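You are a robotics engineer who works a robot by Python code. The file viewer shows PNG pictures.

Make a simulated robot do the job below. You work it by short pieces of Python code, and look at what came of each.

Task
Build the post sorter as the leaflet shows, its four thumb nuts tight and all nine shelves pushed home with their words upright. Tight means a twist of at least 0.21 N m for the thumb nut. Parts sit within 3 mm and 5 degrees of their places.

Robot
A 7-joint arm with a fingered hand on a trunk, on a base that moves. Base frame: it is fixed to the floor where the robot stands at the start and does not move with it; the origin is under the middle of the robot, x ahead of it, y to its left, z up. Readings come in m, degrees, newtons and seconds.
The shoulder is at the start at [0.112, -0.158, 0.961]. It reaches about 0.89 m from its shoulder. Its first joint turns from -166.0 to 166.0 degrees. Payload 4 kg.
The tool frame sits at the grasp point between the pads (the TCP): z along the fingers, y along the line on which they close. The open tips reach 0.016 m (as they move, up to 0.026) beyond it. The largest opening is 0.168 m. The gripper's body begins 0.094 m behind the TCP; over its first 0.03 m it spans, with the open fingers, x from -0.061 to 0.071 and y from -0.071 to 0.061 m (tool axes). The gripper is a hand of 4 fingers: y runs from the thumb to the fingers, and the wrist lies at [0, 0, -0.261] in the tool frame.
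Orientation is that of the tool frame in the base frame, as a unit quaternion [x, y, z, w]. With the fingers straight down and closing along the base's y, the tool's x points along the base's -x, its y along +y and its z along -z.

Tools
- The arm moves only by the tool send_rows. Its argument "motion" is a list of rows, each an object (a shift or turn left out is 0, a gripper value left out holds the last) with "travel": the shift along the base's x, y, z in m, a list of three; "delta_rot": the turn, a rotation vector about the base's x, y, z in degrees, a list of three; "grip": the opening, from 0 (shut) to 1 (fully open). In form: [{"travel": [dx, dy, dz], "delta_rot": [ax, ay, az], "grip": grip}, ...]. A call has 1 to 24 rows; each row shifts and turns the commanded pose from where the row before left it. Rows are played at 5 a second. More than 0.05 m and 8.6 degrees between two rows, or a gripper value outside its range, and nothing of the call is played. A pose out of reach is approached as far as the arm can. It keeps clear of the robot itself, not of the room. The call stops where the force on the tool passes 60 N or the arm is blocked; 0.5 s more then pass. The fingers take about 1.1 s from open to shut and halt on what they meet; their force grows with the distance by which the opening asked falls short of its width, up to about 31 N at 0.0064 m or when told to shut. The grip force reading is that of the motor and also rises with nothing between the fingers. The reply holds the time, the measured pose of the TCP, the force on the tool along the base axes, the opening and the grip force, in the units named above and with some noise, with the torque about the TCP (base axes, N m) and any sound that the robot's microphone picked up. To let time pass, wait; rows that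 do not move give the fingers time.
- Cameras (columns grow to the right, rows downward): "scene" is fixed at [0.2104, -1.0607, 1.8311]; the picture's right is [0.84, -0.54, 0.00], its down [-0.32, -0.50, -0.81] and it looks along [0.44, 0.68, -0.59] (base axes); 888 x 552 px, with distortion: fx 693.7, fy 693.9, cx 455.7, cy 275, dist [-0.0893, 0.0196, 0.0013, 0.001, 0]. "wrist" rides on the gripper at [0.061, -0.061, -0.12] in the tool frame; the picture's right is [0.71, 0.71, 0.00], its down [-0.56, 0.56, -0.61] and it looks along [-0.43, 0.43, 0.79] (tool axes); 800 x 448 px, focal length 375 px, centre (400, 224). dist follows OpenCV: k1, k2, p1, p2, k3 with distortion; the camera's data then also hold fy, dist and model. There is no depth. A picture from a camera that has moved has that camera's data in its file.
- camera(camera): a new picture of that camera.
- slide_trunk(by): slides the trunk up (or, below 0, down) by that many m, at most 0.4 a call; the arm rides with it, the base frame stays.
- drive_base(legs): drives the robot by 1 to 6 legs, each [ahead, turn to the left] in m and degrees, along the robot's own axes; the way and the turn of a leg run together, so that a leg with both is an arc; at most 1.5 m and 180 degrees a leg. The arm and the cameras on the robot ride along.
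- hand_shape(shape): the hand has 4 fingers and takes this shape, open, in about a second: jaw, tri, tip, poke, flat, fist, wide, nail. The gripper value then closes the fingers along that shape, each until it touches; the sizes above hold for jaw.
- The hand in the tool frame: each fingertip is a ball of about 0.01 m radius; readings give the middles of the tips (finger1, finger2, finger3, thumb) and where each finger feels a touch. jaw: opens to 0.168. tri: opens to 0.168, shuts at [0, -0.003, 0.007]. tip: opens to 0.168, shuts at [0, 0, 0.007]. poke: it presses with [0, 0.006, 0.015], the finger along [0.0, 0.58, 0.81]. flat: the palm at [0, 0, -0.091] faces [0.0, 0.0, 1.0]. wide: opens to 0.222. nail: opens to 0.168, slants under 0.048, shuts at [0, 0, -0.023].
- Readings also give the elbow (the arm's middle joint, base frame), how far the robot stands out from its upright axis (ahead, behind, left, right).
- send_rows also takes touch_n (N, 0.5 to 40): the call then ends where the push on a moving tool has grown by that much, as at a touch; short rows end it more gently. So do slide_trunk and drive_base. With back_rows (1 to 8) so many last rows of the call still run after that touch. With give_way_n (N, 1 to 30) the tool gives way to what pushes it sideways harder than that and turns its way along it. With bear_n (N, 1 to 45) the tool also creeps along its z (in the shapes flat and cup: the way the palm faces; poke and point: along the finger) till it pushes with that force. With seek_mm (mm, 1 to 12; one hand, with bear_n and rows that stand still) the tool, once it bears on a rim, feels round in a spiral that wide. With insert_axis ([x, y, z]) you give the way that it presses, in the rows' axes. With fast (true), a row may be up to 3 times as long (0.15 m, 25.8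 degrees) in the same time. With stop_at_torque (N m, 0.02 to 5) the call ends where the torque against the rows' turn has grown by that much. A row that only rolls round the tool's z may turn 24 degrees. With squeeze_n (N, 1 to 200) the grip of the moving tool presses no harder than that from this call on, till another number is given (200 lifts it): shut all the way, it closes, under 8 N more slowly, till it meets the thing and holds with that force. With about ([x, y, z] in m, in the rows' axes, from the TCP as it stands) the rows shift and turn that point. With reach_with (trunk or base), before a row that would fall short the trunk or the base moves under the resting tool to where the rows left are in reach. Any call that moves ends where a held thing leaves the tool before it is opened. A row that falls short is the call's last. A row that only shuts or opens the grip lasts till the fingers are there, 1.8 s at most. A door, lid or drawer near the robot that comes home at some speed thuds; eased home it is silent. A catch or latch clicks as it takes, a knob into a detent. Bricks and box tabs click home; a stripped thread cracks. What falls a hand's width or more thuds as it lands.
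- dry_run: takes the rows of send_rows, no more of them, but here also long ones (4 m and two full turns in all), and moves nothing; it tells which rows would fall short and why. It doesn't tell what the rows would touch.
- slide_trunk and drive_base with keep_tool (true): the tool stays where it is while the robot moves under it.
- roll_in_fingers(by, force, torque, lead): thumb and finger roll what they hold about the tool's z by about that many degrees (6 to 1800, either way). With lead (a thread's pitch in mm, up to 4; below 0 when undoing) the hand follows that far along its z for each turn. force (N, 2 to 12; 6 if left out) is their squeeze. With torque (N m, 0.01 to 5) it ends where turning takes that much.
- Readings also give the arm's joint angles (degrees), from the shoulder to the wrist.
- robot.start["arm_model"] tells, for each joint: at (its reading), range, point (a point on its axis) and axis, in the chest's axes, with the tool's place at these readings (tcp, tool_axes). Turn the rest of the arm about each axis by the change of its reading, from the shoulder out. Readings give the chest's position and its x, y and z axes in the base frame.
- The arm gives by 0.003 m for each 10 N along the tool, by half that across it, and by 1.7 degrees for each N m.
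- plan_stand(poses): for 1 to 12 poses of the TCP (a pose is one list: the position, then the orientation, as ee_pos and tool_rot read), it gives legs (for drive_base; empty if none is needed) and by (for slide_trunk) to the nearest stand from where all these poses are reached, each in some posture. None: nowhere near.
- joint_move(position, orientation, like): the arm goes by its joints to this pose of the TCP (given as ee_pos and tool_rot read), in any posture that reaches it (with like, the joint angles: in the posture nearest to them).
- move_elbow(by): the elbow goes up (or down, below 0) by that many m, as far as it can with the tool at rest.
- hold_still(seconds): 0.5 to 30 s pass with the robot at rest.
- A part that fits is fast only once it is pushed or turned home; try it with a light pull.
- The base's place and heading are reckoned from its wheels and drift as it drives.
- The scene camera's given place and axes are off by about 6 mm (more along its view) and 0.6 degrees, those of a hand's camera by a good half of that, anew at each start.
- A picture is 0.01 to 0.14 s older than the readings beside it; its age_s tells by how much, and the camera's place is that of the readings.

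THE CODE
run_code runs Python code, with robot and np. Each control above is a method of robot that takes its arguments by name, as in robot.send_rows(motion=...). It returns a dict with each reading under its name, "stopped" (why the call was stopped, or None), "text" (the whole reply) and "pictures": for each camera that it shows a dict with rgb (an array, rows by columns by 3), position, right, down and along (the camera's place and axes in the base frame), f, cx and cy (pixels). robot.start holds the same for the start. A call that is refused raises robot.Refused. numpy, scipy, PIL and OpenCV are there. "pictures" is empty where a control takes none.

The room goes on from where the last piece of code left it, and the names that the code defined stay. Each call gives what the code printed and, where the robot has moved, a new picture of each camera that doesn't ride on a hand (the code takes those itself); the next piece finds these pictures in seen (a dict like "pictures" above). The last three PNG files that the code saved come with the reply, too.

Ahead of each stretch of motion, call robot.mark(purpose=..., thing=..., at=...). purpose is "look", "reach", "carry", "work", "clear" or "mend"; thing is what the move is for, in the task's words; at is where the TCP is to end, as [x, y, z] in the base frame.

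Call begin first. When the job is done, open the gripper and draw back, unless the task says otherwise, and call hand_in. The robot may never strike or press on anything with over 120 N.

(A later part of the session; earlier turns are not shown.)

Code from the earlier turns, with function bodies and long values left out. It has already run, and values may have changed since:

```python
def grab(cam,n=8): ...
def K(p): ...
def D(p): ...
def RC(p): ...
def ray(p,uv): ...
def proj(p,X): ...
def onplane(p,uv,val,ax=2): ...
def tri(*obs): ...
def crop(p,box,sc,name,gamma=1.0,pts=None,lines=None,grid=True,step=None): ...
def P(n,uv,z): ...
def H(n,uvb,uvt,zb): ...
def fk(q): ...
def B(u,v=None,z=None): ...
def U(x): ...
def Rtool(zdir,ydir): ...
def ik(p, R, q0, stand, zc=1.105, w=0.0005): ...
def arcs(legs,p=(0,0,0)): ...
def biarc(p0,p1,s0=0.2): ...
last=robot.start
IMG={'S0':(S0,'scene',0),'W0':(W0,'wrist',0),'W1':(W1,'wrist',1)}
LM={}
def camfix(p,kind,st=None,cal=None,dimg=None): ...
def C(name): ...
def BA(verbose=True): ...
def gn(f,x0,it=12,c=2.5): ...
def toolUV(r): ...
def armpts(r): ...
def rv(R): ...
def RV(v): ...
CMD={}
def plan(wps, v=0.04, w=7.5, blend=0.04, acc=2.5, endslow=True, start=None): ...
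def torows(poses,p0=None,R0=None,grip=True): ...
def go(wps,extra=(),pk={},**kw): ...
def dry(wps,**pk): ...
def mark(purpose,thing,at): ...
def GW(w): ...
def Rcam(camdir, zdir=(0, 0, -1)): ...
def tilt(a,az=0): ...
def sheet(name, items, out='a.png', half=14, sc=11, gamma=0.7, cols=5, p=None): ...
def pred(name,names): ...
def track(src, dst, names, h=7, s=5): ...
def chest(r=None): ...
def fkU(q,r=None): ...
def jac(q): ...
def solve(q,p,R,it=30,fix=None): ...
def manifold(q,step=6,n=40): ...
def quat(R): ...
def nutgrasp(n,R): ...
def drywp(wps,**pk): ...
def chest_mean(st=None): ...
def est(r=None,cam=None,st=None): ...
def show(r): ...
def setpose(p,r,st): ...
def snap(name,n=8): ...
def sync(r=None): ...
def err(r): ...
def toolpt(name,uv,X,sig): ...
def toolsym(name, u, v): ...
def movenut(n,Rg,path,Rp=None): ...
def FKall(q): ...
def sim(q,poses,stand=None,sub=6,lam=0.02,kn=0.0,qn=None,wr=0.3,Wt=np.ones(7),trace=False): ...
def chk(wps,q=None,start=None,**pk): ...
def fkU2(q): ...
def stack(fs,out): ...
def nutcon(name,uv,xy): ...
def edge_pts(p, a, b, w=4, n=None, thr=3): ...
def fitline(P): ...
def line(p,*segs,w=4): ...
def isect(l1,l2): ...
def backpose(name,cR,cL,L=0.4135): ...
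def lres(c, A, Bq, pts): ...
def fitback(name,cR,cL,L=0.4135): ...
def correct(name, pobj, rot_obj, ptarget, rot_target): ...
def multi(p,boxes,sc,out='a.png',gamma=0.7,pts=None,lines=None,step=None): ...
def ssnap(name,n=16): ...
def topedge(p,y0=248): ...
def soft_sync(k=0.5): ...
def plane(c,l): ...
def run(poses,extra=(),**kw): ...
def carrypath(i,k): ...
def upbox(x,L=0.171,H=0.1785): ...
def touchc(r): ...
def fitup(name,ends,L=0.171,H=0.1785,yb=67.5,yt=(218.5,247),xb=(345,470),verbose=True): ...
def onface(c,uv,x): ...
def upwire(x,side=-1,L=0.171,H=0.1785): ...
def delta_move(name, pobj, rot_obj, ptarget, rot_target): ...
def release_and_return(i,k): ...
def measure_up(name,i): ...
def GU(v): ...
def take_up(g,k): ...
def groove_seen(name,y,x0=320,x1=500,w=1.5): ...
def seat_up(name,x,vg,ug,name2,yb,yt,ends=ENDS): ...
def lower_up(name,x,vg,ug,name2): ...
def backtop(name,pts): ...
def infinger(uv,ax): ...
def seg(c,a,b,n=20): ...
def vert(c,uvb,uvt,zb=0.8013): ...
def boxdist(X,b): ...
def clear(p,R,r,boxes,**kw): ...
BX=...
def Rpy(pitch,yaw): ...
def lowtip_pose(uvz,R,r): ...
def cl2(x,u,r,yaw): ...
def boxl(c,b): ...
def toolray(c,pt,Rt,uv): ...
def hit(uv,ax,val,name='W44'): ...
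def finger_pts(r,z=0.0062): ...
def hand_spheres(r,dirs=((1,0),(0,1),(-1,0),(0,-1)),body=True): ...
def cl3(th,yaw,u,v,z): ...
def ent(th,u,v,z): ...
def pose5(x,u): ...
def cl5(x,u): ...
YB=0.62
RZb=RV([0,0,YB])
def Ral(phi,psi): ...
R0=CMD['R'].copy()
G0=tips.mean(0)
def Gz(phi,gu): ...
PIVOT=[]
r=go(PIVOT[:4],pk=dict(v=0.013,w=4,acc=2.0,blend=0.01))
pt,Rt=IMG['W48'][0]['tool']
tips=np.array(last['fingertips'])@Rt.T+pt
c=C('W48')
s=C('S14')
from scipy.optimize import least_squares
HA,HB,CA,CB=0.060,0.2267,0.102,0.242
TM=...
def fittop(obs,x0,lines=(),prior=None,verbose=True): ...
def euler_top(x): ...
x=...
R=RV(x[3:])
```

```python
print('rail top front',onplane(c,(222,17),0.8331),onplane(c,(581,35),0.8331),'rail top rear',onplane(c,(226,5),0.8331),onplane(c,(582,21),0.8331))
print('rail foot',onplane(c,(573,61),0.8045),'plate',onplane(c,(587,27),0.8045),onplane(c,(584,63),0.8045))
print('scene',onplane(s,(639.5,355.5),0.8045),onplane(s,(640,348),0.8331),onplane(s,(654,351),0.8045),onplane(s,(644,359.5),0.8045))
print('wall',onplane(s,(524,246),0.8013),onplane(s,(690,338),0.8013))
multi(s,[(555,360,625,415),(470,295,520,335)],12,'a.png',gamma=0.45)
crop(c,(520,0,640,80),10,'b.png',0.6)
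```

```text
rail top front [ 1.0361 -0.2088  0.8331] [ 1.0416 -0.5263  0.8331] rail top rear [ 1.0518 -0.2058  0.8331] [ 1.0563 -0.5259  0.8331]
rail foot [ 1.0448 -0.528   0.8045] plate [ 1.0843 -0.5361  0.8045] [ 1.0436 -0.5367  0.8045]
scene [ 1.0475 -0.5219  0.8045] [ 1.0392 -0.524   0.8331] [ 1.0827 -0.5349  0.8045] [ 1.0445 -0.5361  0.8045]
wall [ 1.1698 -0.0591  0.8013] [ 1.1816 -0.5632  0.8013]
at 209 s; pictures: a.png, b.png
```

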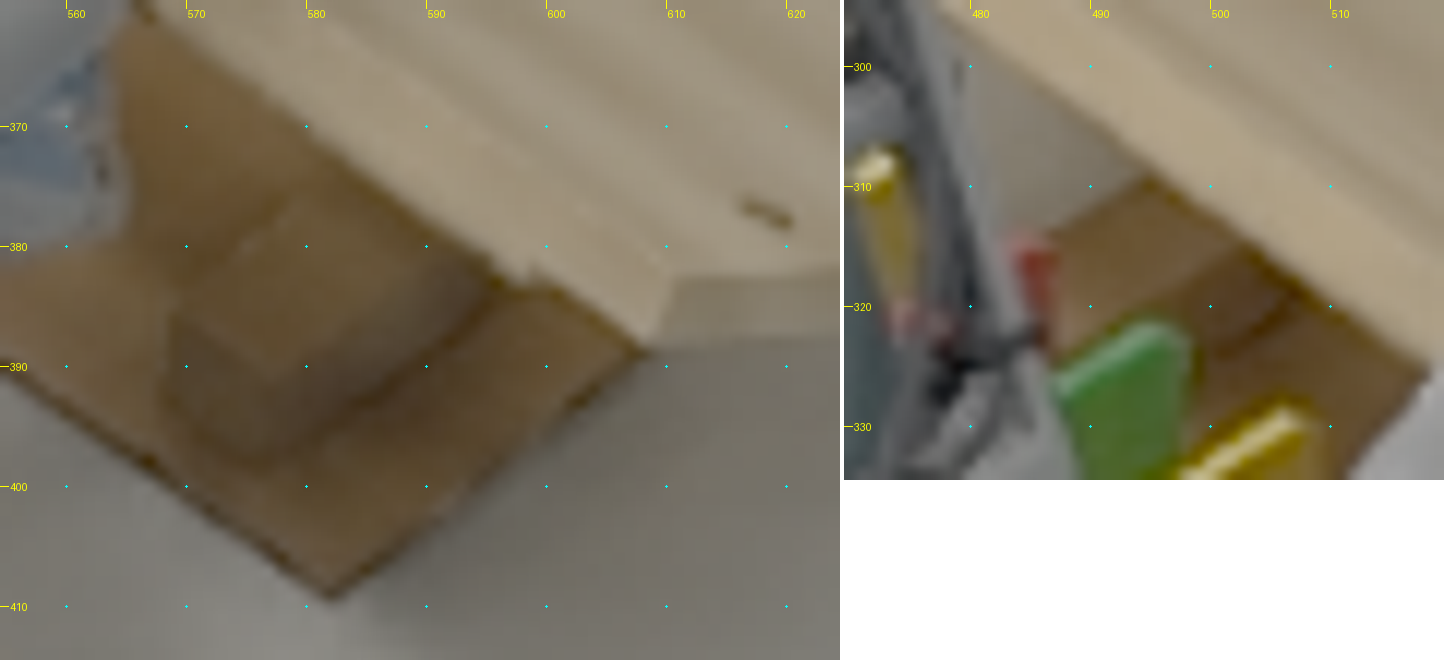

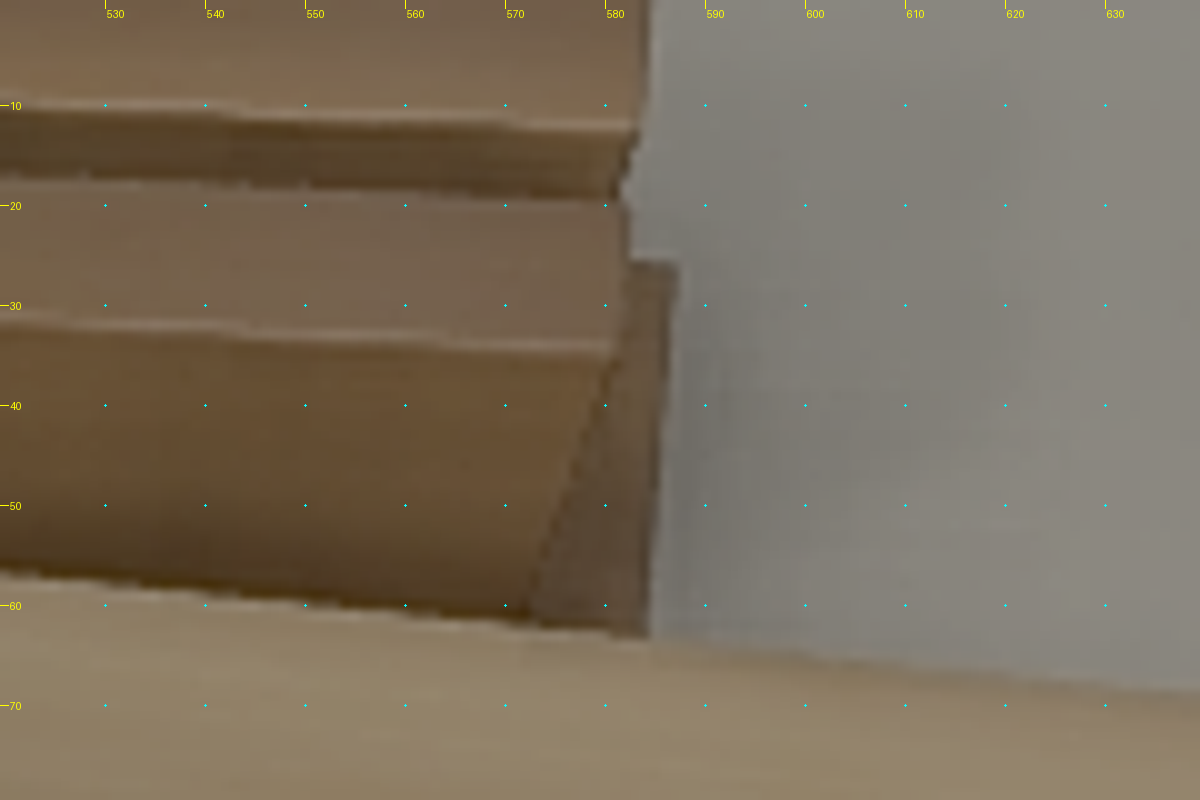

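```python
def Gfoot(phi,lu,lz=0.8045,d=0.175):
    a=np.radians(phi);return lu-d*np.cos(a)+0.008*np.sin(a),lz+d*np.sin(a)+0.008*np.cos(a)
P2=[]
for phi,lu,lz in [(32,1.016,0.8225),(42,1.020,0.8135),(55,1.020,0.805),(70,1.020,0.805),(83,1.020,0.805)]:
    gu,gz=Gfoot(phi,lu,lz);R=Ral(phi,18);p=np.array([gu,-0.452,gz])-R[:,2]*0.001;P2.append((p,R,0.0));print(phi,p.round(4))
q=chk(P2,v=0.015,w=4.5);print(fkU2(q)[2].round(3))
drywp(P2,v=0.015,w=4.5)
```

```text
32 [ 0.871  -0.4523  0.9225]
42 [ 0.8946 -0.4523  0.9372]
55 [ 0.9256 -0.4523  0.9537]
70 [ 0.9673 -0.4523  0.9731]
83 [ 1.0065 -0.4523  0.9806]
rows 16 end [ 130. -116.   26.   93.  -65.   58.  172.] err 0.4426 
  min [  22. -116.   26.   48.  -71.   25.   59.] max [130.  65.  54. 122. -51.  69. 172.]
[[ 0.423 -0.144  0.942]
 [ 0.317 -0.272  1.022]
 [ 0.317 -0.272  1.102]
 [ 0.462 -0.307  1.321]
 [ 0.658 -0.355  1.249]
 [ 0.701 -0.295  1.233]
 [ 0.694 -0.259  1.174]]
would fall short: row 14, 15, 16 (row 14: the arm can't take that pose from this posture; short by 0.006 m and 2.0 degrees; no clear posture reaches the last pose from here; it does with the base 0.1 m ahead and 0.0 to the left; it does with the tool turned by [3.0, -14.0, -5.0] degrees about the base axes; with reach_with the robot looks for a place from which the rows are in reach)
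at 209 s; pictures: scene
```

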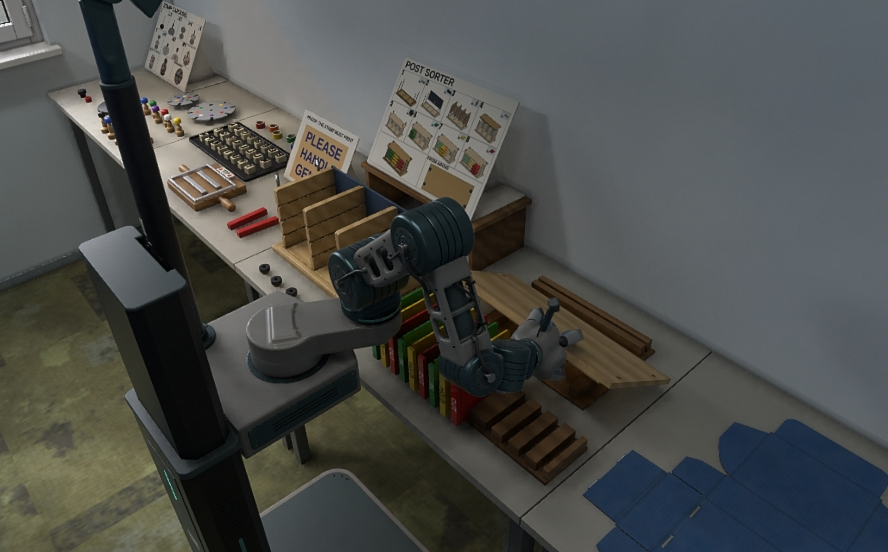

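```python
for n in (3,4):
    q=chk(P2[:n],v=0.015,w=4.5)
gu,gz=Gfoot(66,1.02,0.805);R=Ral(66,18);P3=P2[:3]+[(np.array([gu,-0.452,gz]),R,0.0)]
q=chk(P3,v=0.015,w=4.5);drywp(P3,v=0.015,w=4.5)
gu2,gz2=Gfoot(66,1.02,0.805,d=0.113)
chk([((gu2,-0.378,gz2),Ral(66,0),None)],q=q,start=dict(p=P3[-1][0],R=P3[-1][1]))
```

```text
rows 10 end [ 22.  45.  32. 100. -53.  39. 100.] err 0.0 
  min [ 22.  45.  32. 100. -66.  25.  59.] max [ 29.  65.  42. 122. -53.  39. 100.]
rows 13 end [ 26.  29.  39.  76. -54.  57. 126.] err 0.0 
  min [ 22.  29.  32.  76. -66.  25.  59.] max [ 29.  65.  42. 122. -51.  57. 126.]
rows 13 end [ 24.  34.  36.  84. -52.  51. 117.] err 0.0 
  min [ 22.  34.  32.  84. -66.  25.  59.] max [ 29.  65.  42. 122. -51.  51. 117.]
every row is in reach
rows 5 end [  1.  42.  25. 110. -18.  26. 102.] err 0.0 
  min [  1.  36.  25.  88. -47.  26. 102.] max [ 21.  42.  34. 110. -18.  49. 113.]
at 209 s; pictures: scene
```

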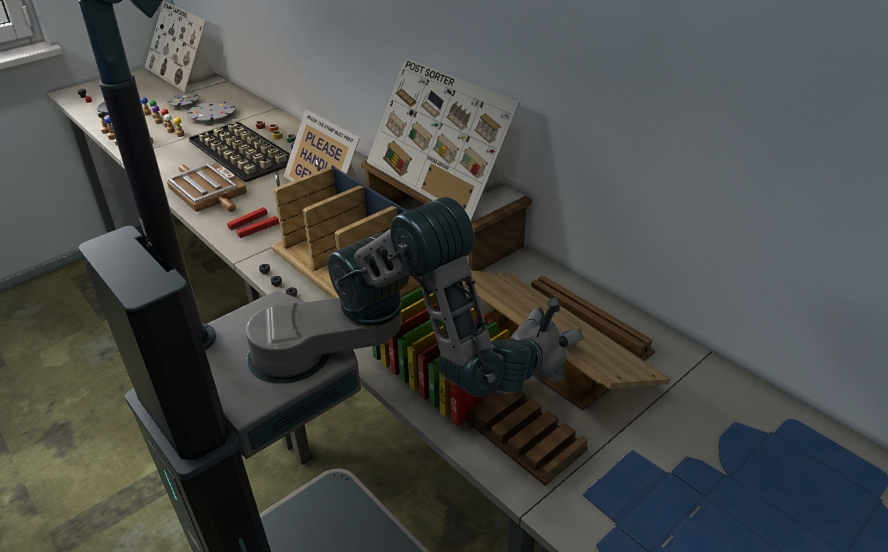

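```python
mark('carry','top',P2[3][0])
r=go(P2[:2],pk=dict(v=0.011,w=4,acc=1.5,blend=0.01))
print(r['fingertips'],r.get('touch'))
snap('W49');ssnap('S15')
c=C('W49');s=C('S15')
crop(c,(0,0,800,448),2,'a.png',0.6)
crop(s,(440,200,700,440),5,'b.png',0.7)
```

```text
t 210.9 stop None uvz [ 0.895  -0.4534  0.9372] F [-0.4 -2.7 -3.1] T [0.19 0.2  0.06] w 0.044 gf 30.9 q [24.6, 53.5, 35.4, 112.0, -58.9, 28.7, 81.3] chest z 1.1031
   est [ 0.8947 -0.4529  0.9368] est-cmd mm [ 0.1 -0.6 -0.4] deg [ 0.37  0.51 -0.03]
   >> ['touch: [[0.0178, 0.0039, 0.0019], [0.0042, 0.0167, 0.0014], [-0.0128, -0.0045, 0.0038], [-0.0043, -0.0172, 0.001]]', "joints allow a turn about the tool's z of: [90.0, -280.0]"]
[[0.0206, -0.0005, 0.0029], [-0.0003, 0.0214, 0.0021], [-0.0133, -0.0006, -0.0009], [0.0004, -0.0208, 0.0009]] [[0.0178, 0.0039, 0.0019], [0.0042, 0.0167, 0.0014], [-0.0128, -0.0045, 0.0038], [-0.0043, -0.0172, 0.001]]
at 211 s; pictures: scene, a.png, b.png
```

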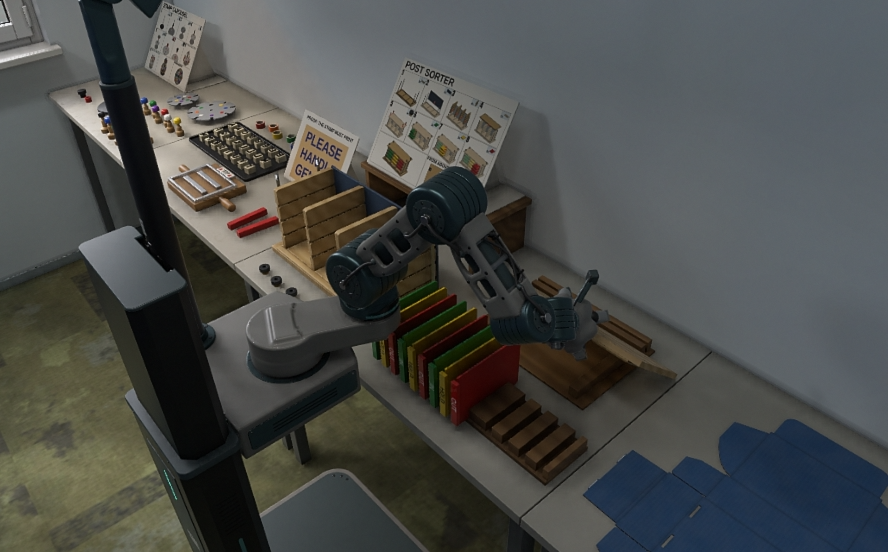

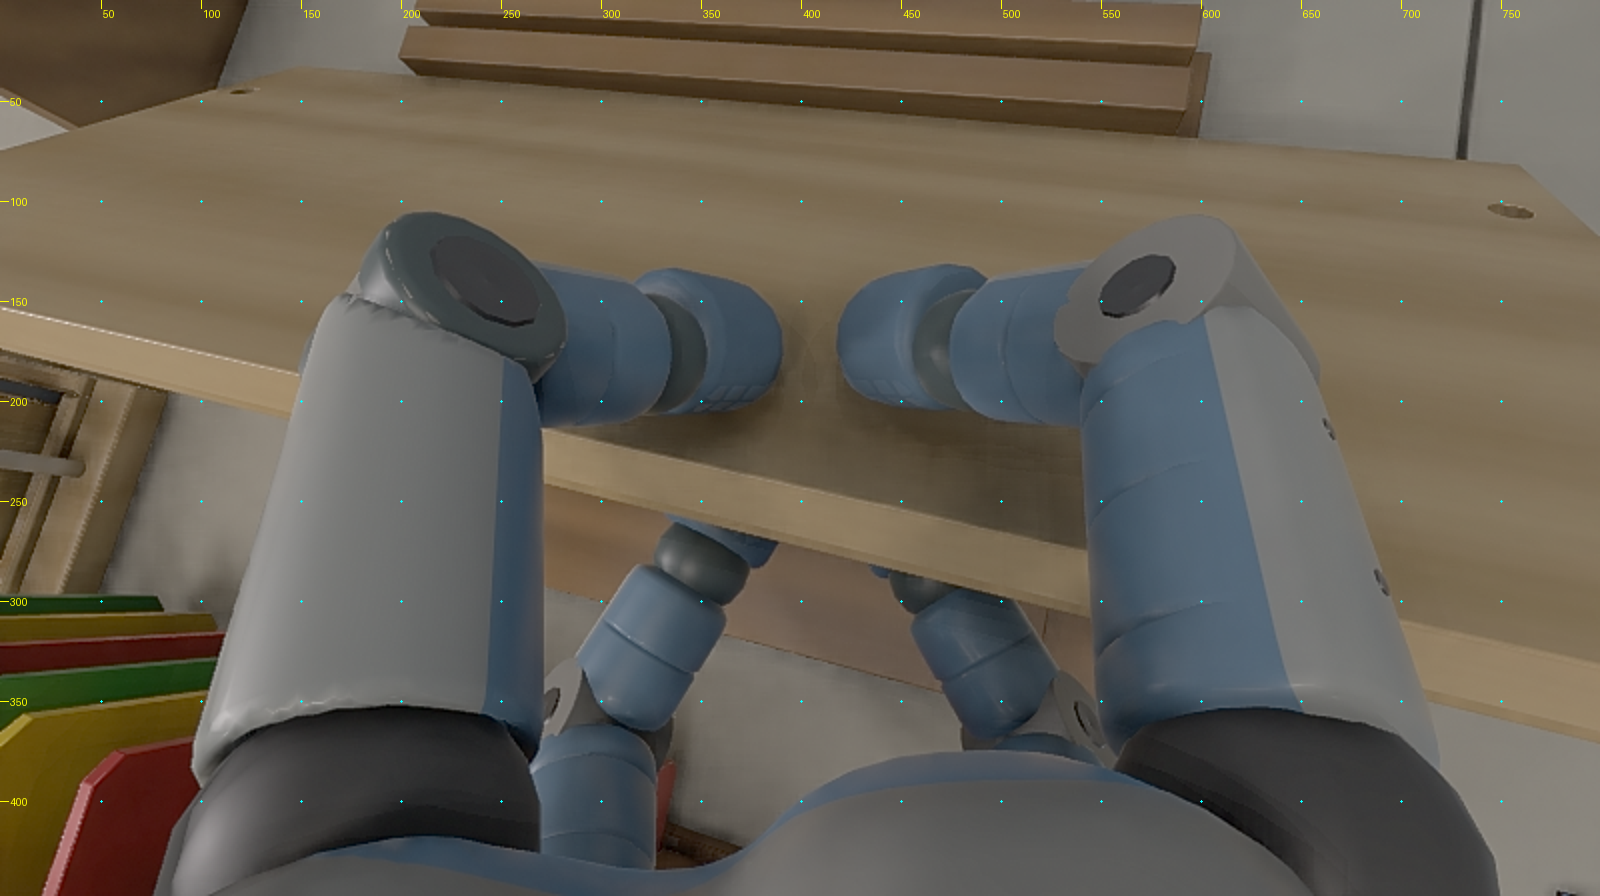

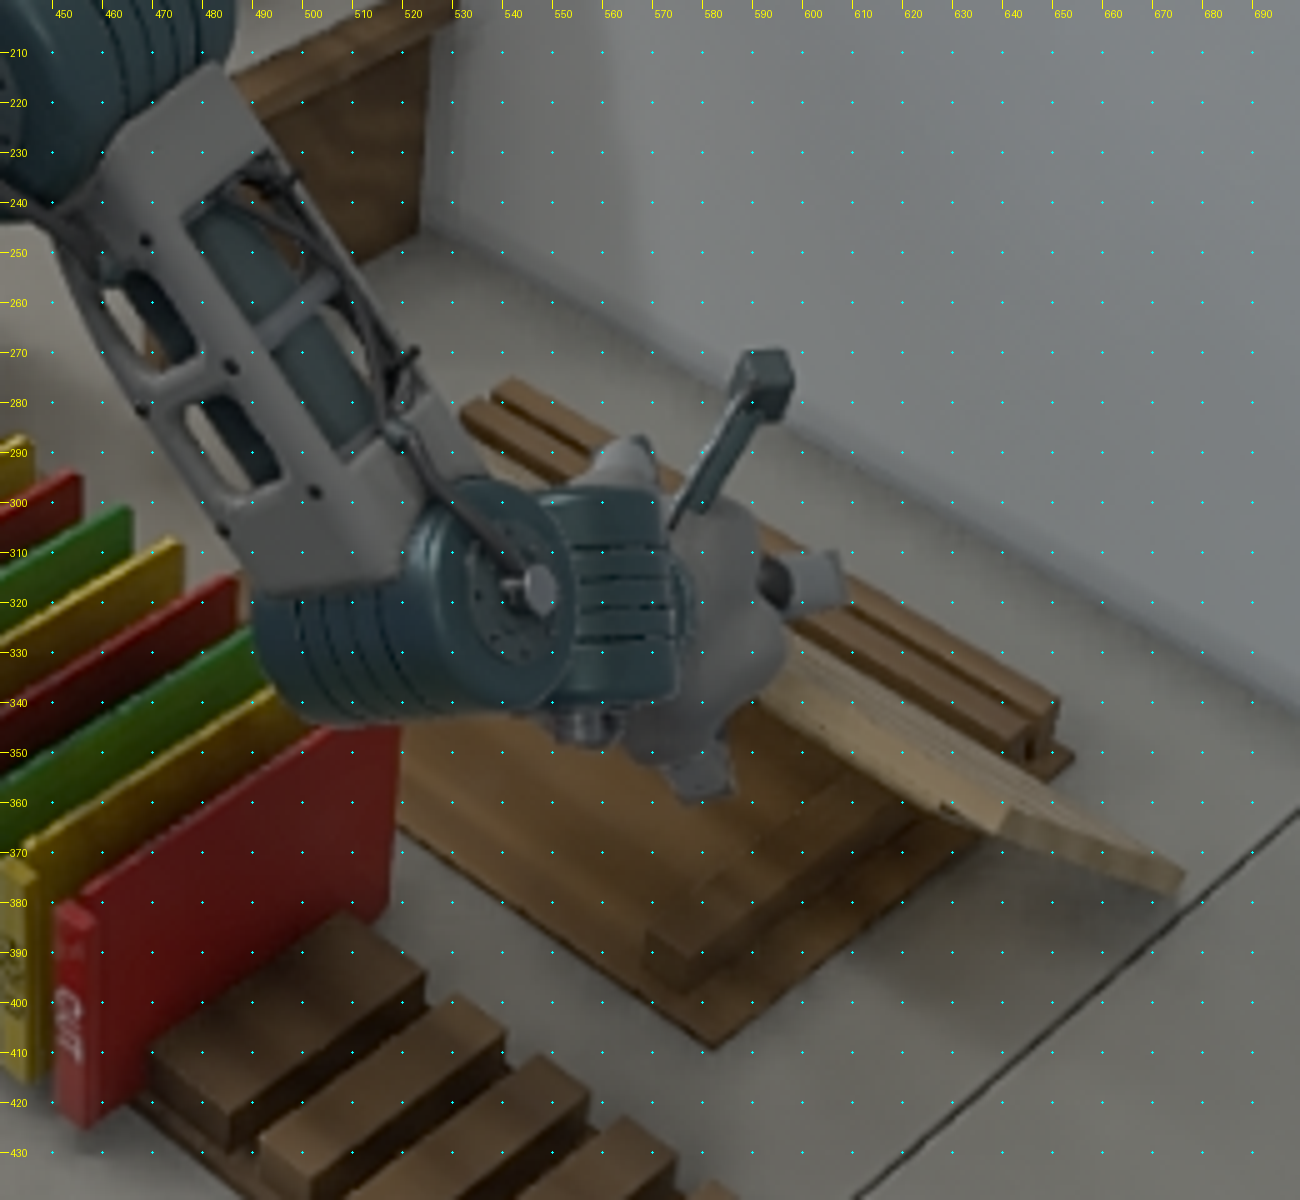

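```python
pt,Rt=IMG['W49'][0]['tool'];tips=np.array(last['fingertips'])@Rt.T+pt
x=fittop([(s,'cFR',(640.5,361.5),1),(s,'cBR',(676.5,374),1),(c,'hBL',(120,45),1),(c,'hBR',(755,105),1),(c,'cBL',(148,33),0.5),(c,'cBR',(759,82),0.5)],[0.95,-0.37,0.88,0,42,0],lines=[(c,TM['cFL'],TM['cFR'],[(10,154.5),(140,184),(300,220),(500,265),(780,326.5)],0.5)])
def reptop(x,pt,Rt):
    print(euler_top(x));R=RV(x[3:])
    print('tool in top frame',(R.T@(pt-x[:3])).round(4),'z',(R.T@Rt[:,2]).round(3),'lat',(R.T@(Rt[:,0]+Rt[:,1])/2**.5).round(3))
    for n in ('cFL','cFR','cBL','cBR'): print(n,(x[:3]+R@np.array(TM[n])).round(4),(x[:3]+R@(np.array(TM[n])+[0,0,-0.016])).round(4))
reptop(x,pt,Rt);XT=x
```

```text
centre [ 0.9571 -0.3784  0.8937] rot [-0.85 41.1  -0.62] res [ 0.4 -0.4  0.3  0.1  0.2  0.  -0.4  0.  -0.5 -0.2  0.6  0.1 -0.2 -0.   0.   0.2 -0.3]
{'yaw': np.float64(-0.27), 'roll_leftup': np.float64(-0.99), 'phi': np.float64(41.09)}
tool in top frame [-0.0744 -0.0758 -0.0092] z [ 0.942  0.334 -0.021] lat [ 0.334 -0.942 -0.016]
cFL [ 0.8814 -0.1349  0.9566] [ 0.8709 -0.135   0.9445]
cFR [ 0.8791 -0.6188  0.965 ] [ 0.8685 -0.619   0.9529]
cBL [ 1.0351 -0.138   0.8225] [ 1.0246 -0.1381  0.8104]
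cBR [ 1.0328 -0.6219  0.8309] [ 1.0223 -0.622   0.8188]
at 211 s; pictures: none, as the robot has not moved
```

```python
P4=[]
for phi,lu,lz in [(52,1.0215,0.8065),(61,1.021,0.8042),(70,1.021,0.8035)]:
    a=np.radians(phi);P4.append((np.array([lu-0.1764*np.cos(a)+0.0068*np.sin(a),-0.4535,lz+0.1764*np.sin(a)+0.0068*np.cos(a)]),Ral(phi,17),0.0))
chk(P4,v=0.014,w=4.5)
r=go(P4,pk=dict(v=0.014,w=4.5,acc=1.5,blend=0.01),extra=[{}])
print(r['fingertips'],r.get('touch'))
snap('W50');ssnap('S16')
c=C('W50');s=C('S16')
crop(c,(0,0,800,448),2,'a.png',0.6)
crop(s,(460,180,720,420),5,'b.png',0.7)
```

```text
rows 9 end [ 25.  30.  38.  77. -51.  56. 123.] err 0.0 
  min [ 22.  30.  32.  77. -58.  29.  82.] max [ 25.  53.  38. 112. -50.  56. 123.]
t 213.2 stop None uvz [ 0.9663 -0.4525  0.9736] F [-3.9  0.7  3.3] T [ 0.6   0.15 -0.03] w 0.0447 gf 31.2 q [25.4, 28.7, 38.7, 76.7, -52.2, 56.6, 124.3] chest z 1.1035
   est [ 0.9661 -0.4531  0.9726] est-cmd mm [-1.   0.4  1. ] deg [0.33 0.31 0.03]
   >> ['touch: [[0.016, 0.0045, 0.0008], [0.0044, 0.0173, 0.0027], [-0.0145, -0.0058, 0.0022], [-0.0042, -0.016, -0.0002]]', "joints allow a turn about the tool's z of: [40.0, -320.0]"]
[[0.0194, 0.0002, 0.0009], [-0.0003, 0.0214, 0.0021], [-0.0136, 0.0, -0.0002], [-0.0001, -0.0204, 0.0004]] [[0.016, 0.0045, 0.0008], [0.0044, 0.0173, 0.0027], [-0.0145, -0.0058, 0.0022], [-0.0042, -0.016, -0.0002]]
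at 213 s; pictures: scene, a.png, b.png
```

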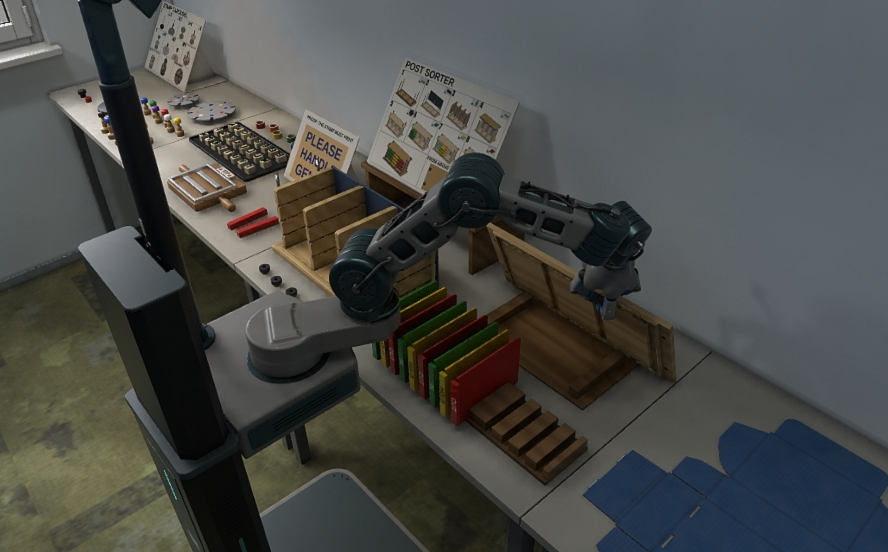

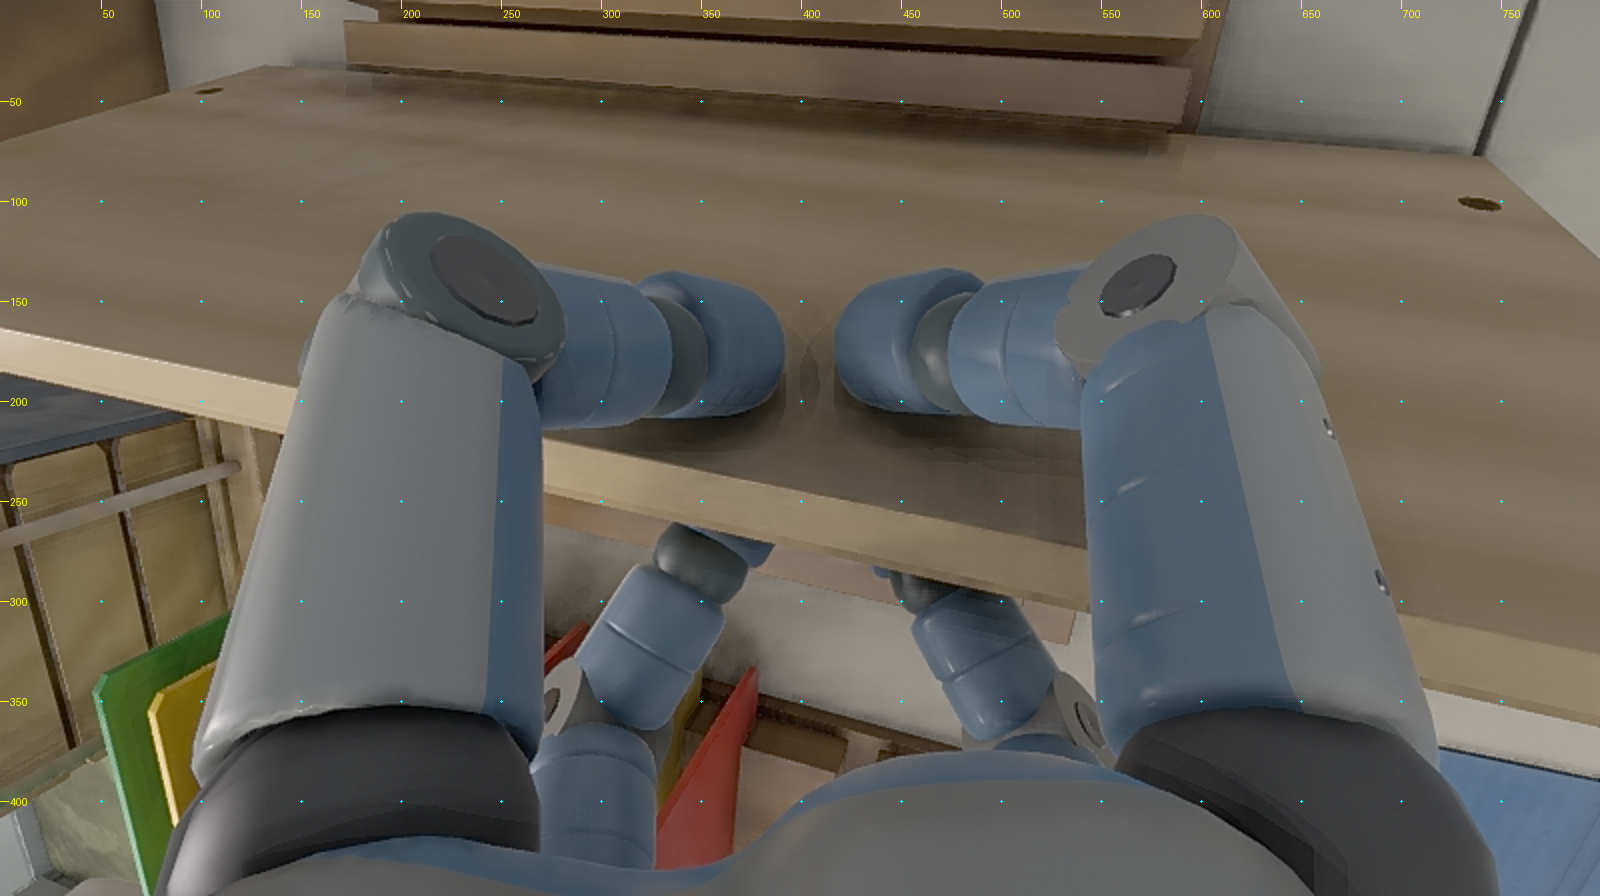

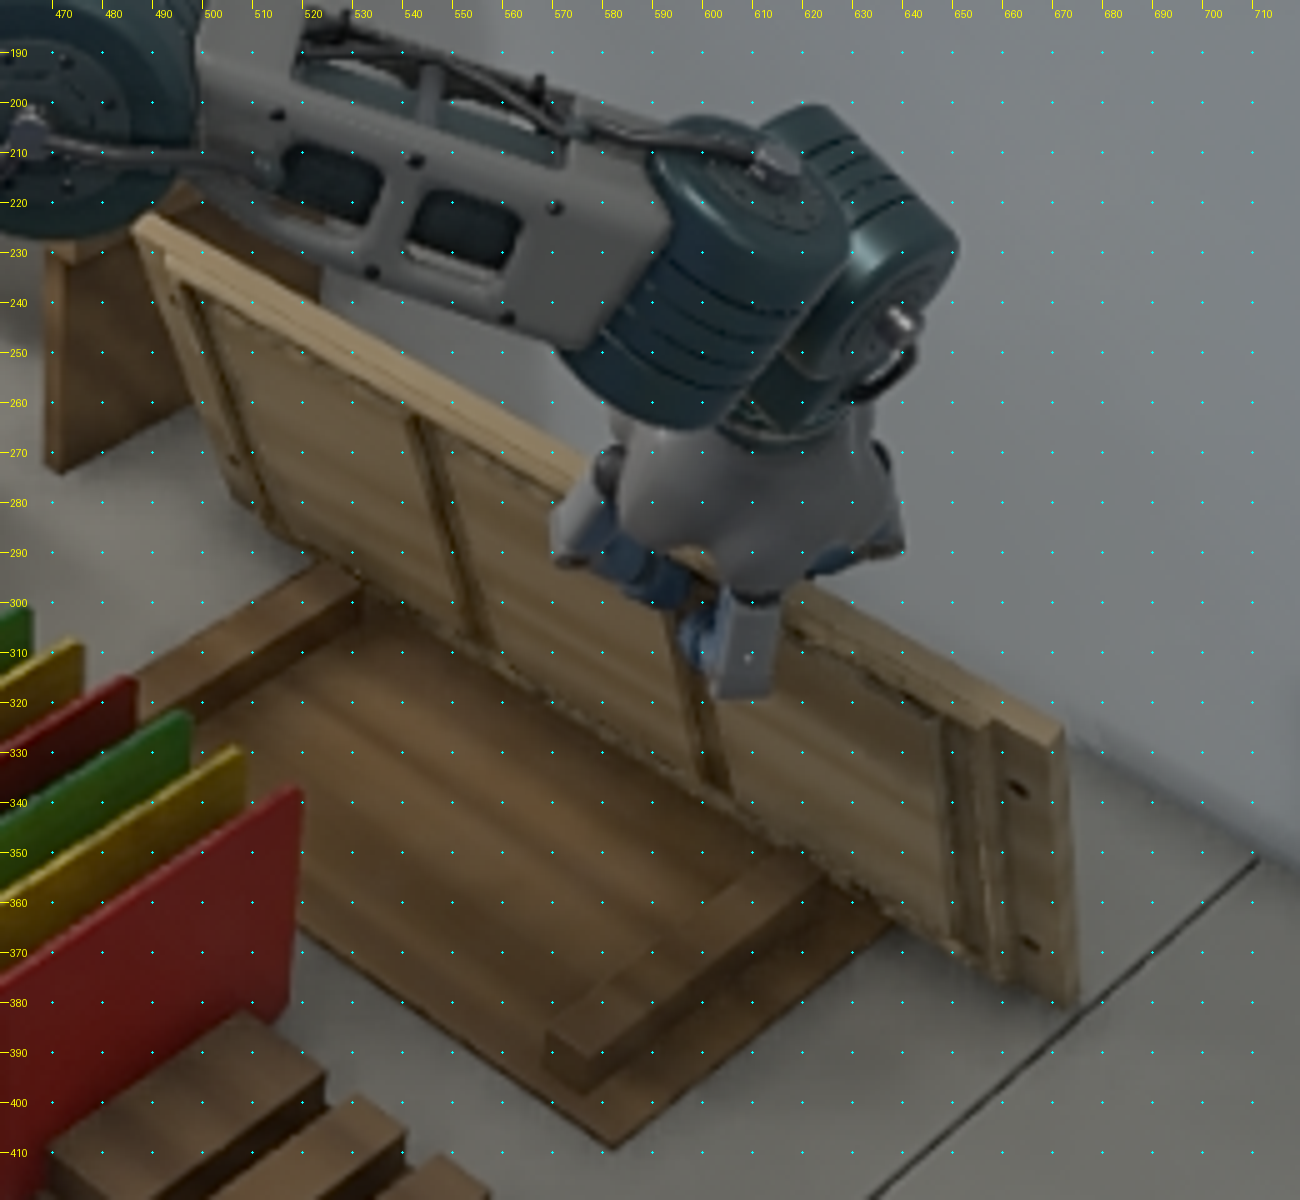

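```python
pt,Rt=IMG['W50'][0]['tool'];tips=np.array(last['fingertips'])@Rt.T+pt
x=fittop([(s,'cFR',(672.3,324.3),1),(s,'cFL',(490,222),1),(s,(-HA,-HB,-0.010),(663.3,337.3),1),(s,(HA,-HB,-0.010),(666,368.3),1),(c,'hBL',(104,45),1),(c,'hBR',(739.5,101.5),1),(c,'cBL',(132,32.5),0.5),(c,'cBR',(742,78),0.5)],[1.0,-0.37,0.9,0,70,0],lines=[(c,TM['cFL'],TM['cFR'],[(10,164),(140,191),(300,224),(500,265),(780,322.5)],0.5)])
reptop(x,pt,Rt);XT=x
R=RV(x[3:]);print(((tips-x[:3])@R).round(4))
multi(s,[(485,215,565,315),(620,295,685,390)],11,'a.png',gamma=0.6)
```

```text
centre [ 1.0002 -0.3774  0.9059] rot [-0.49 68.44  0.47] res [-0.1  0.8 -1.4  0.5 -0.1 -0.4  0.1 -0.3 -0.1 -0.  -0.   0.3 -0.5 -0.3  0.8  0.5 -0.2 -0.   0.2  0.3  0.4]
{'yaw': np.float64(0.63), 'roll_leftup': np.float64(-0.13), 'phi': np.float64(68.44)}
tool in top frame [-0.0749 -0.0757 -0.0081] z [ 0.953  0.3   -0.032] lat [ 0.3   -0.954 -0.012]
cFL [ 0.9601 -0.1356  1.0002] [ 0.9452 -0.1358  0.9943]
cFR [ 0.9654 -0.6196  1.0013] [ 0.9505 -0.6197  0.9955]
cBL [ 1.0351 -0.1352  0.8105] [ 1.0202 -0.1354  0.8046]
cBR [ 1.0404 -0.6192  0.8116] [ 1.0255 -0.6194  0.8057]
[[-0.0694 -0.0887  0.0053]
 [-0.0689 -0.0893 -0.0237]
 [-0.0783 -0.0665 -0.0176]
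 [-0.0784 -0.0618  0.0064]]
at 213 s; pictures: a.png
```

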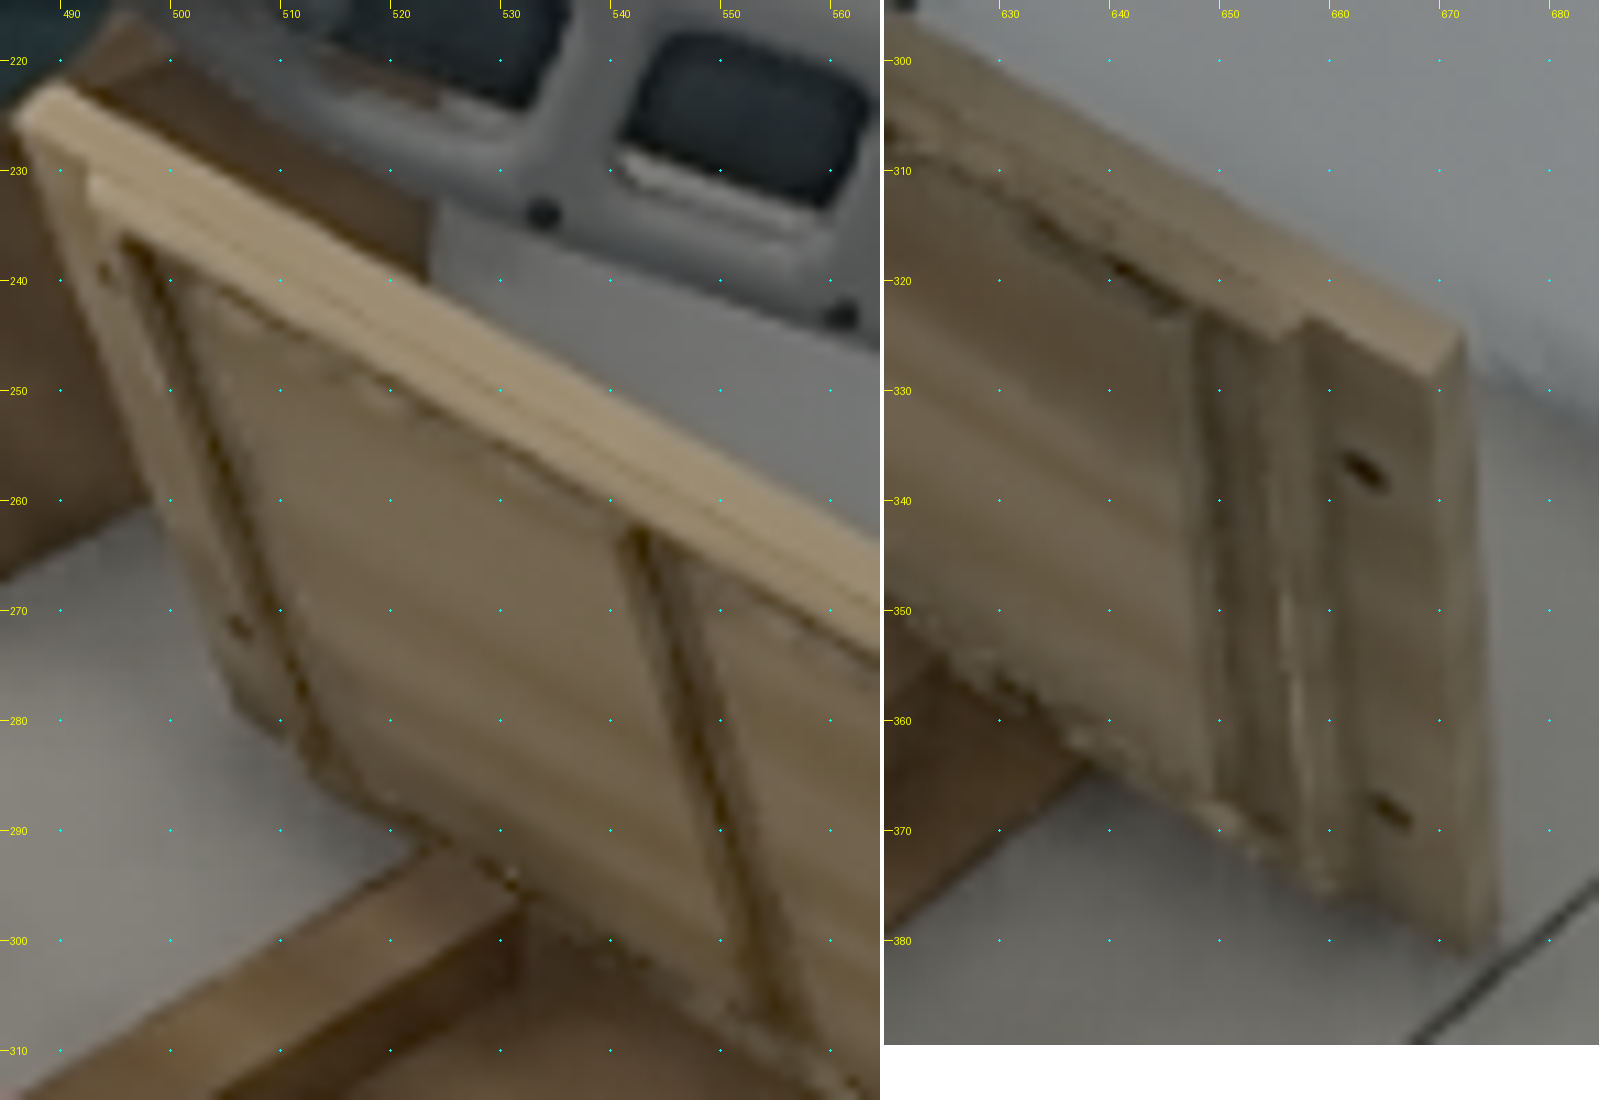

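```python
Rb=RV(XT[3:])
def intop(a,b,n,psi,x=None):
    x=XT if x is None else x;R=RV(x[3:]);return x[:3]+R@np.array([a,b,n]),R@Rpy(0,psi)
soft_sync(0.5)
g=GW(0.046)
p1,R1=intop(-0.0749,-0.0757,-0.003,17)
W=[intop(-0.062,-0.045,-0.002,10)+(g,),intop(-0.038,-0.006,-0.002,1)+(g,),intop(-0.022,0,-0.002,0)+(g,)]
mark('mend','top',intop(-0.01,0,-0.006,0)[0])
r=run([(p1,R1,g)]);print(r['fingertips'],r.get('touch'))
r=go(W,pk=dict(v=0.012,w=3,acc=1.5,blend=0.015),extra=[{}])
print(r['fingertips'],r.get('touch'))
snap('W51');ssnap('S17')
c=C('W51');s=C('S17')
crop(c,(0,0,800,448),2,'a.png',0.6,pts=proj(c,np.array([XT[:3]+Rb@np.array(TM[n]) for n in ('hBL','hBR','cBL','cBR')])))
crop(s,(460,180,720,420),5,'b.png',0.7,pts=proj(s,np.array([XT[:3]+Rb@np.array(TM[n]) for n in ('cFL','cFR','cBR')])))
```

```text
t 214.0 stop None uvz [ 0.9708 -0.4545  0.976 ] F [-2.4 -0.7  1.1] T [-0.02  0.04 -0.05] w 0.0473 gf 0.0 q [24.6, 29.8, 37.9, 78.2, -51.2, 54.3, 122.2] chest z 1.1035
   est [ 0.9712 -0.4541  0.9744] est-cmd mm [ 0.4 -0.8 -0.2] deg [-0.08 -0.07 -0.07]
   >> ['touch: [[0.0161, 0.0059, 0.0025], [0.005, 0.019, 0.003], [-0.0129, -0.0054, 0.0013], [-0.0049, -0.018, 0.0018]]', "joints allow a turn about the tool's z of: [50.0, -320.0]"]
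[[0.023, -0.0003, 0.0023], [-0.0003, 0.0243, 0.0029], [-0.015, -0.0004, 0.0003], [0.0003, -0.0232, 0.0008]] [[0.0161, 0.0059, 0.0025], [0.005, 0.019, 0.003], [-0.0129, -0.0054, 0.0013], [-0.0049, -0.018, 0.0018]]
t 216.8 stop None uvz [ 0.9874 -0.3876  0.9338] F [ -5.2 -14.9  15.1] T [0.05 0.   0.12] w 0.0462 gf 0.1 q [2.9, 38.5, 24.1, 105.7, -16.1, 31.5, 104.5] chest z 1.1036
   est [ 0.9885 -0.3874  0.9324] est-cmd mm [ -1.8 -10.    6.8] deg [-0.82 -0.65 -0.46]
   >> ['touch: [[0.017, 0.0046, 0.002], [0.0049, 0.0178, 0.0032], [-0.0165, -0.0066, -0.0015], [-0.0049, -0.0169, 0.0]]', "joints allow a turn about the tool's z of: [60.0, -290.0]"]
[[0.0225, 0.0005, 0.0013], [-0.0003, 0.0235, 0.0021], [-0.0136, -0.0006, 0.0001], [0.0005, -0.0213, -0.0004]] [[0.017, 0.0046, 0.002], [0.0049, 0.0178, 0.0032], [-0.0165, -0.0066, -0.0015], [-0.0049, -0.0169, 0.0]]
at 217 s; pictures: scene, a.png, b.png
```

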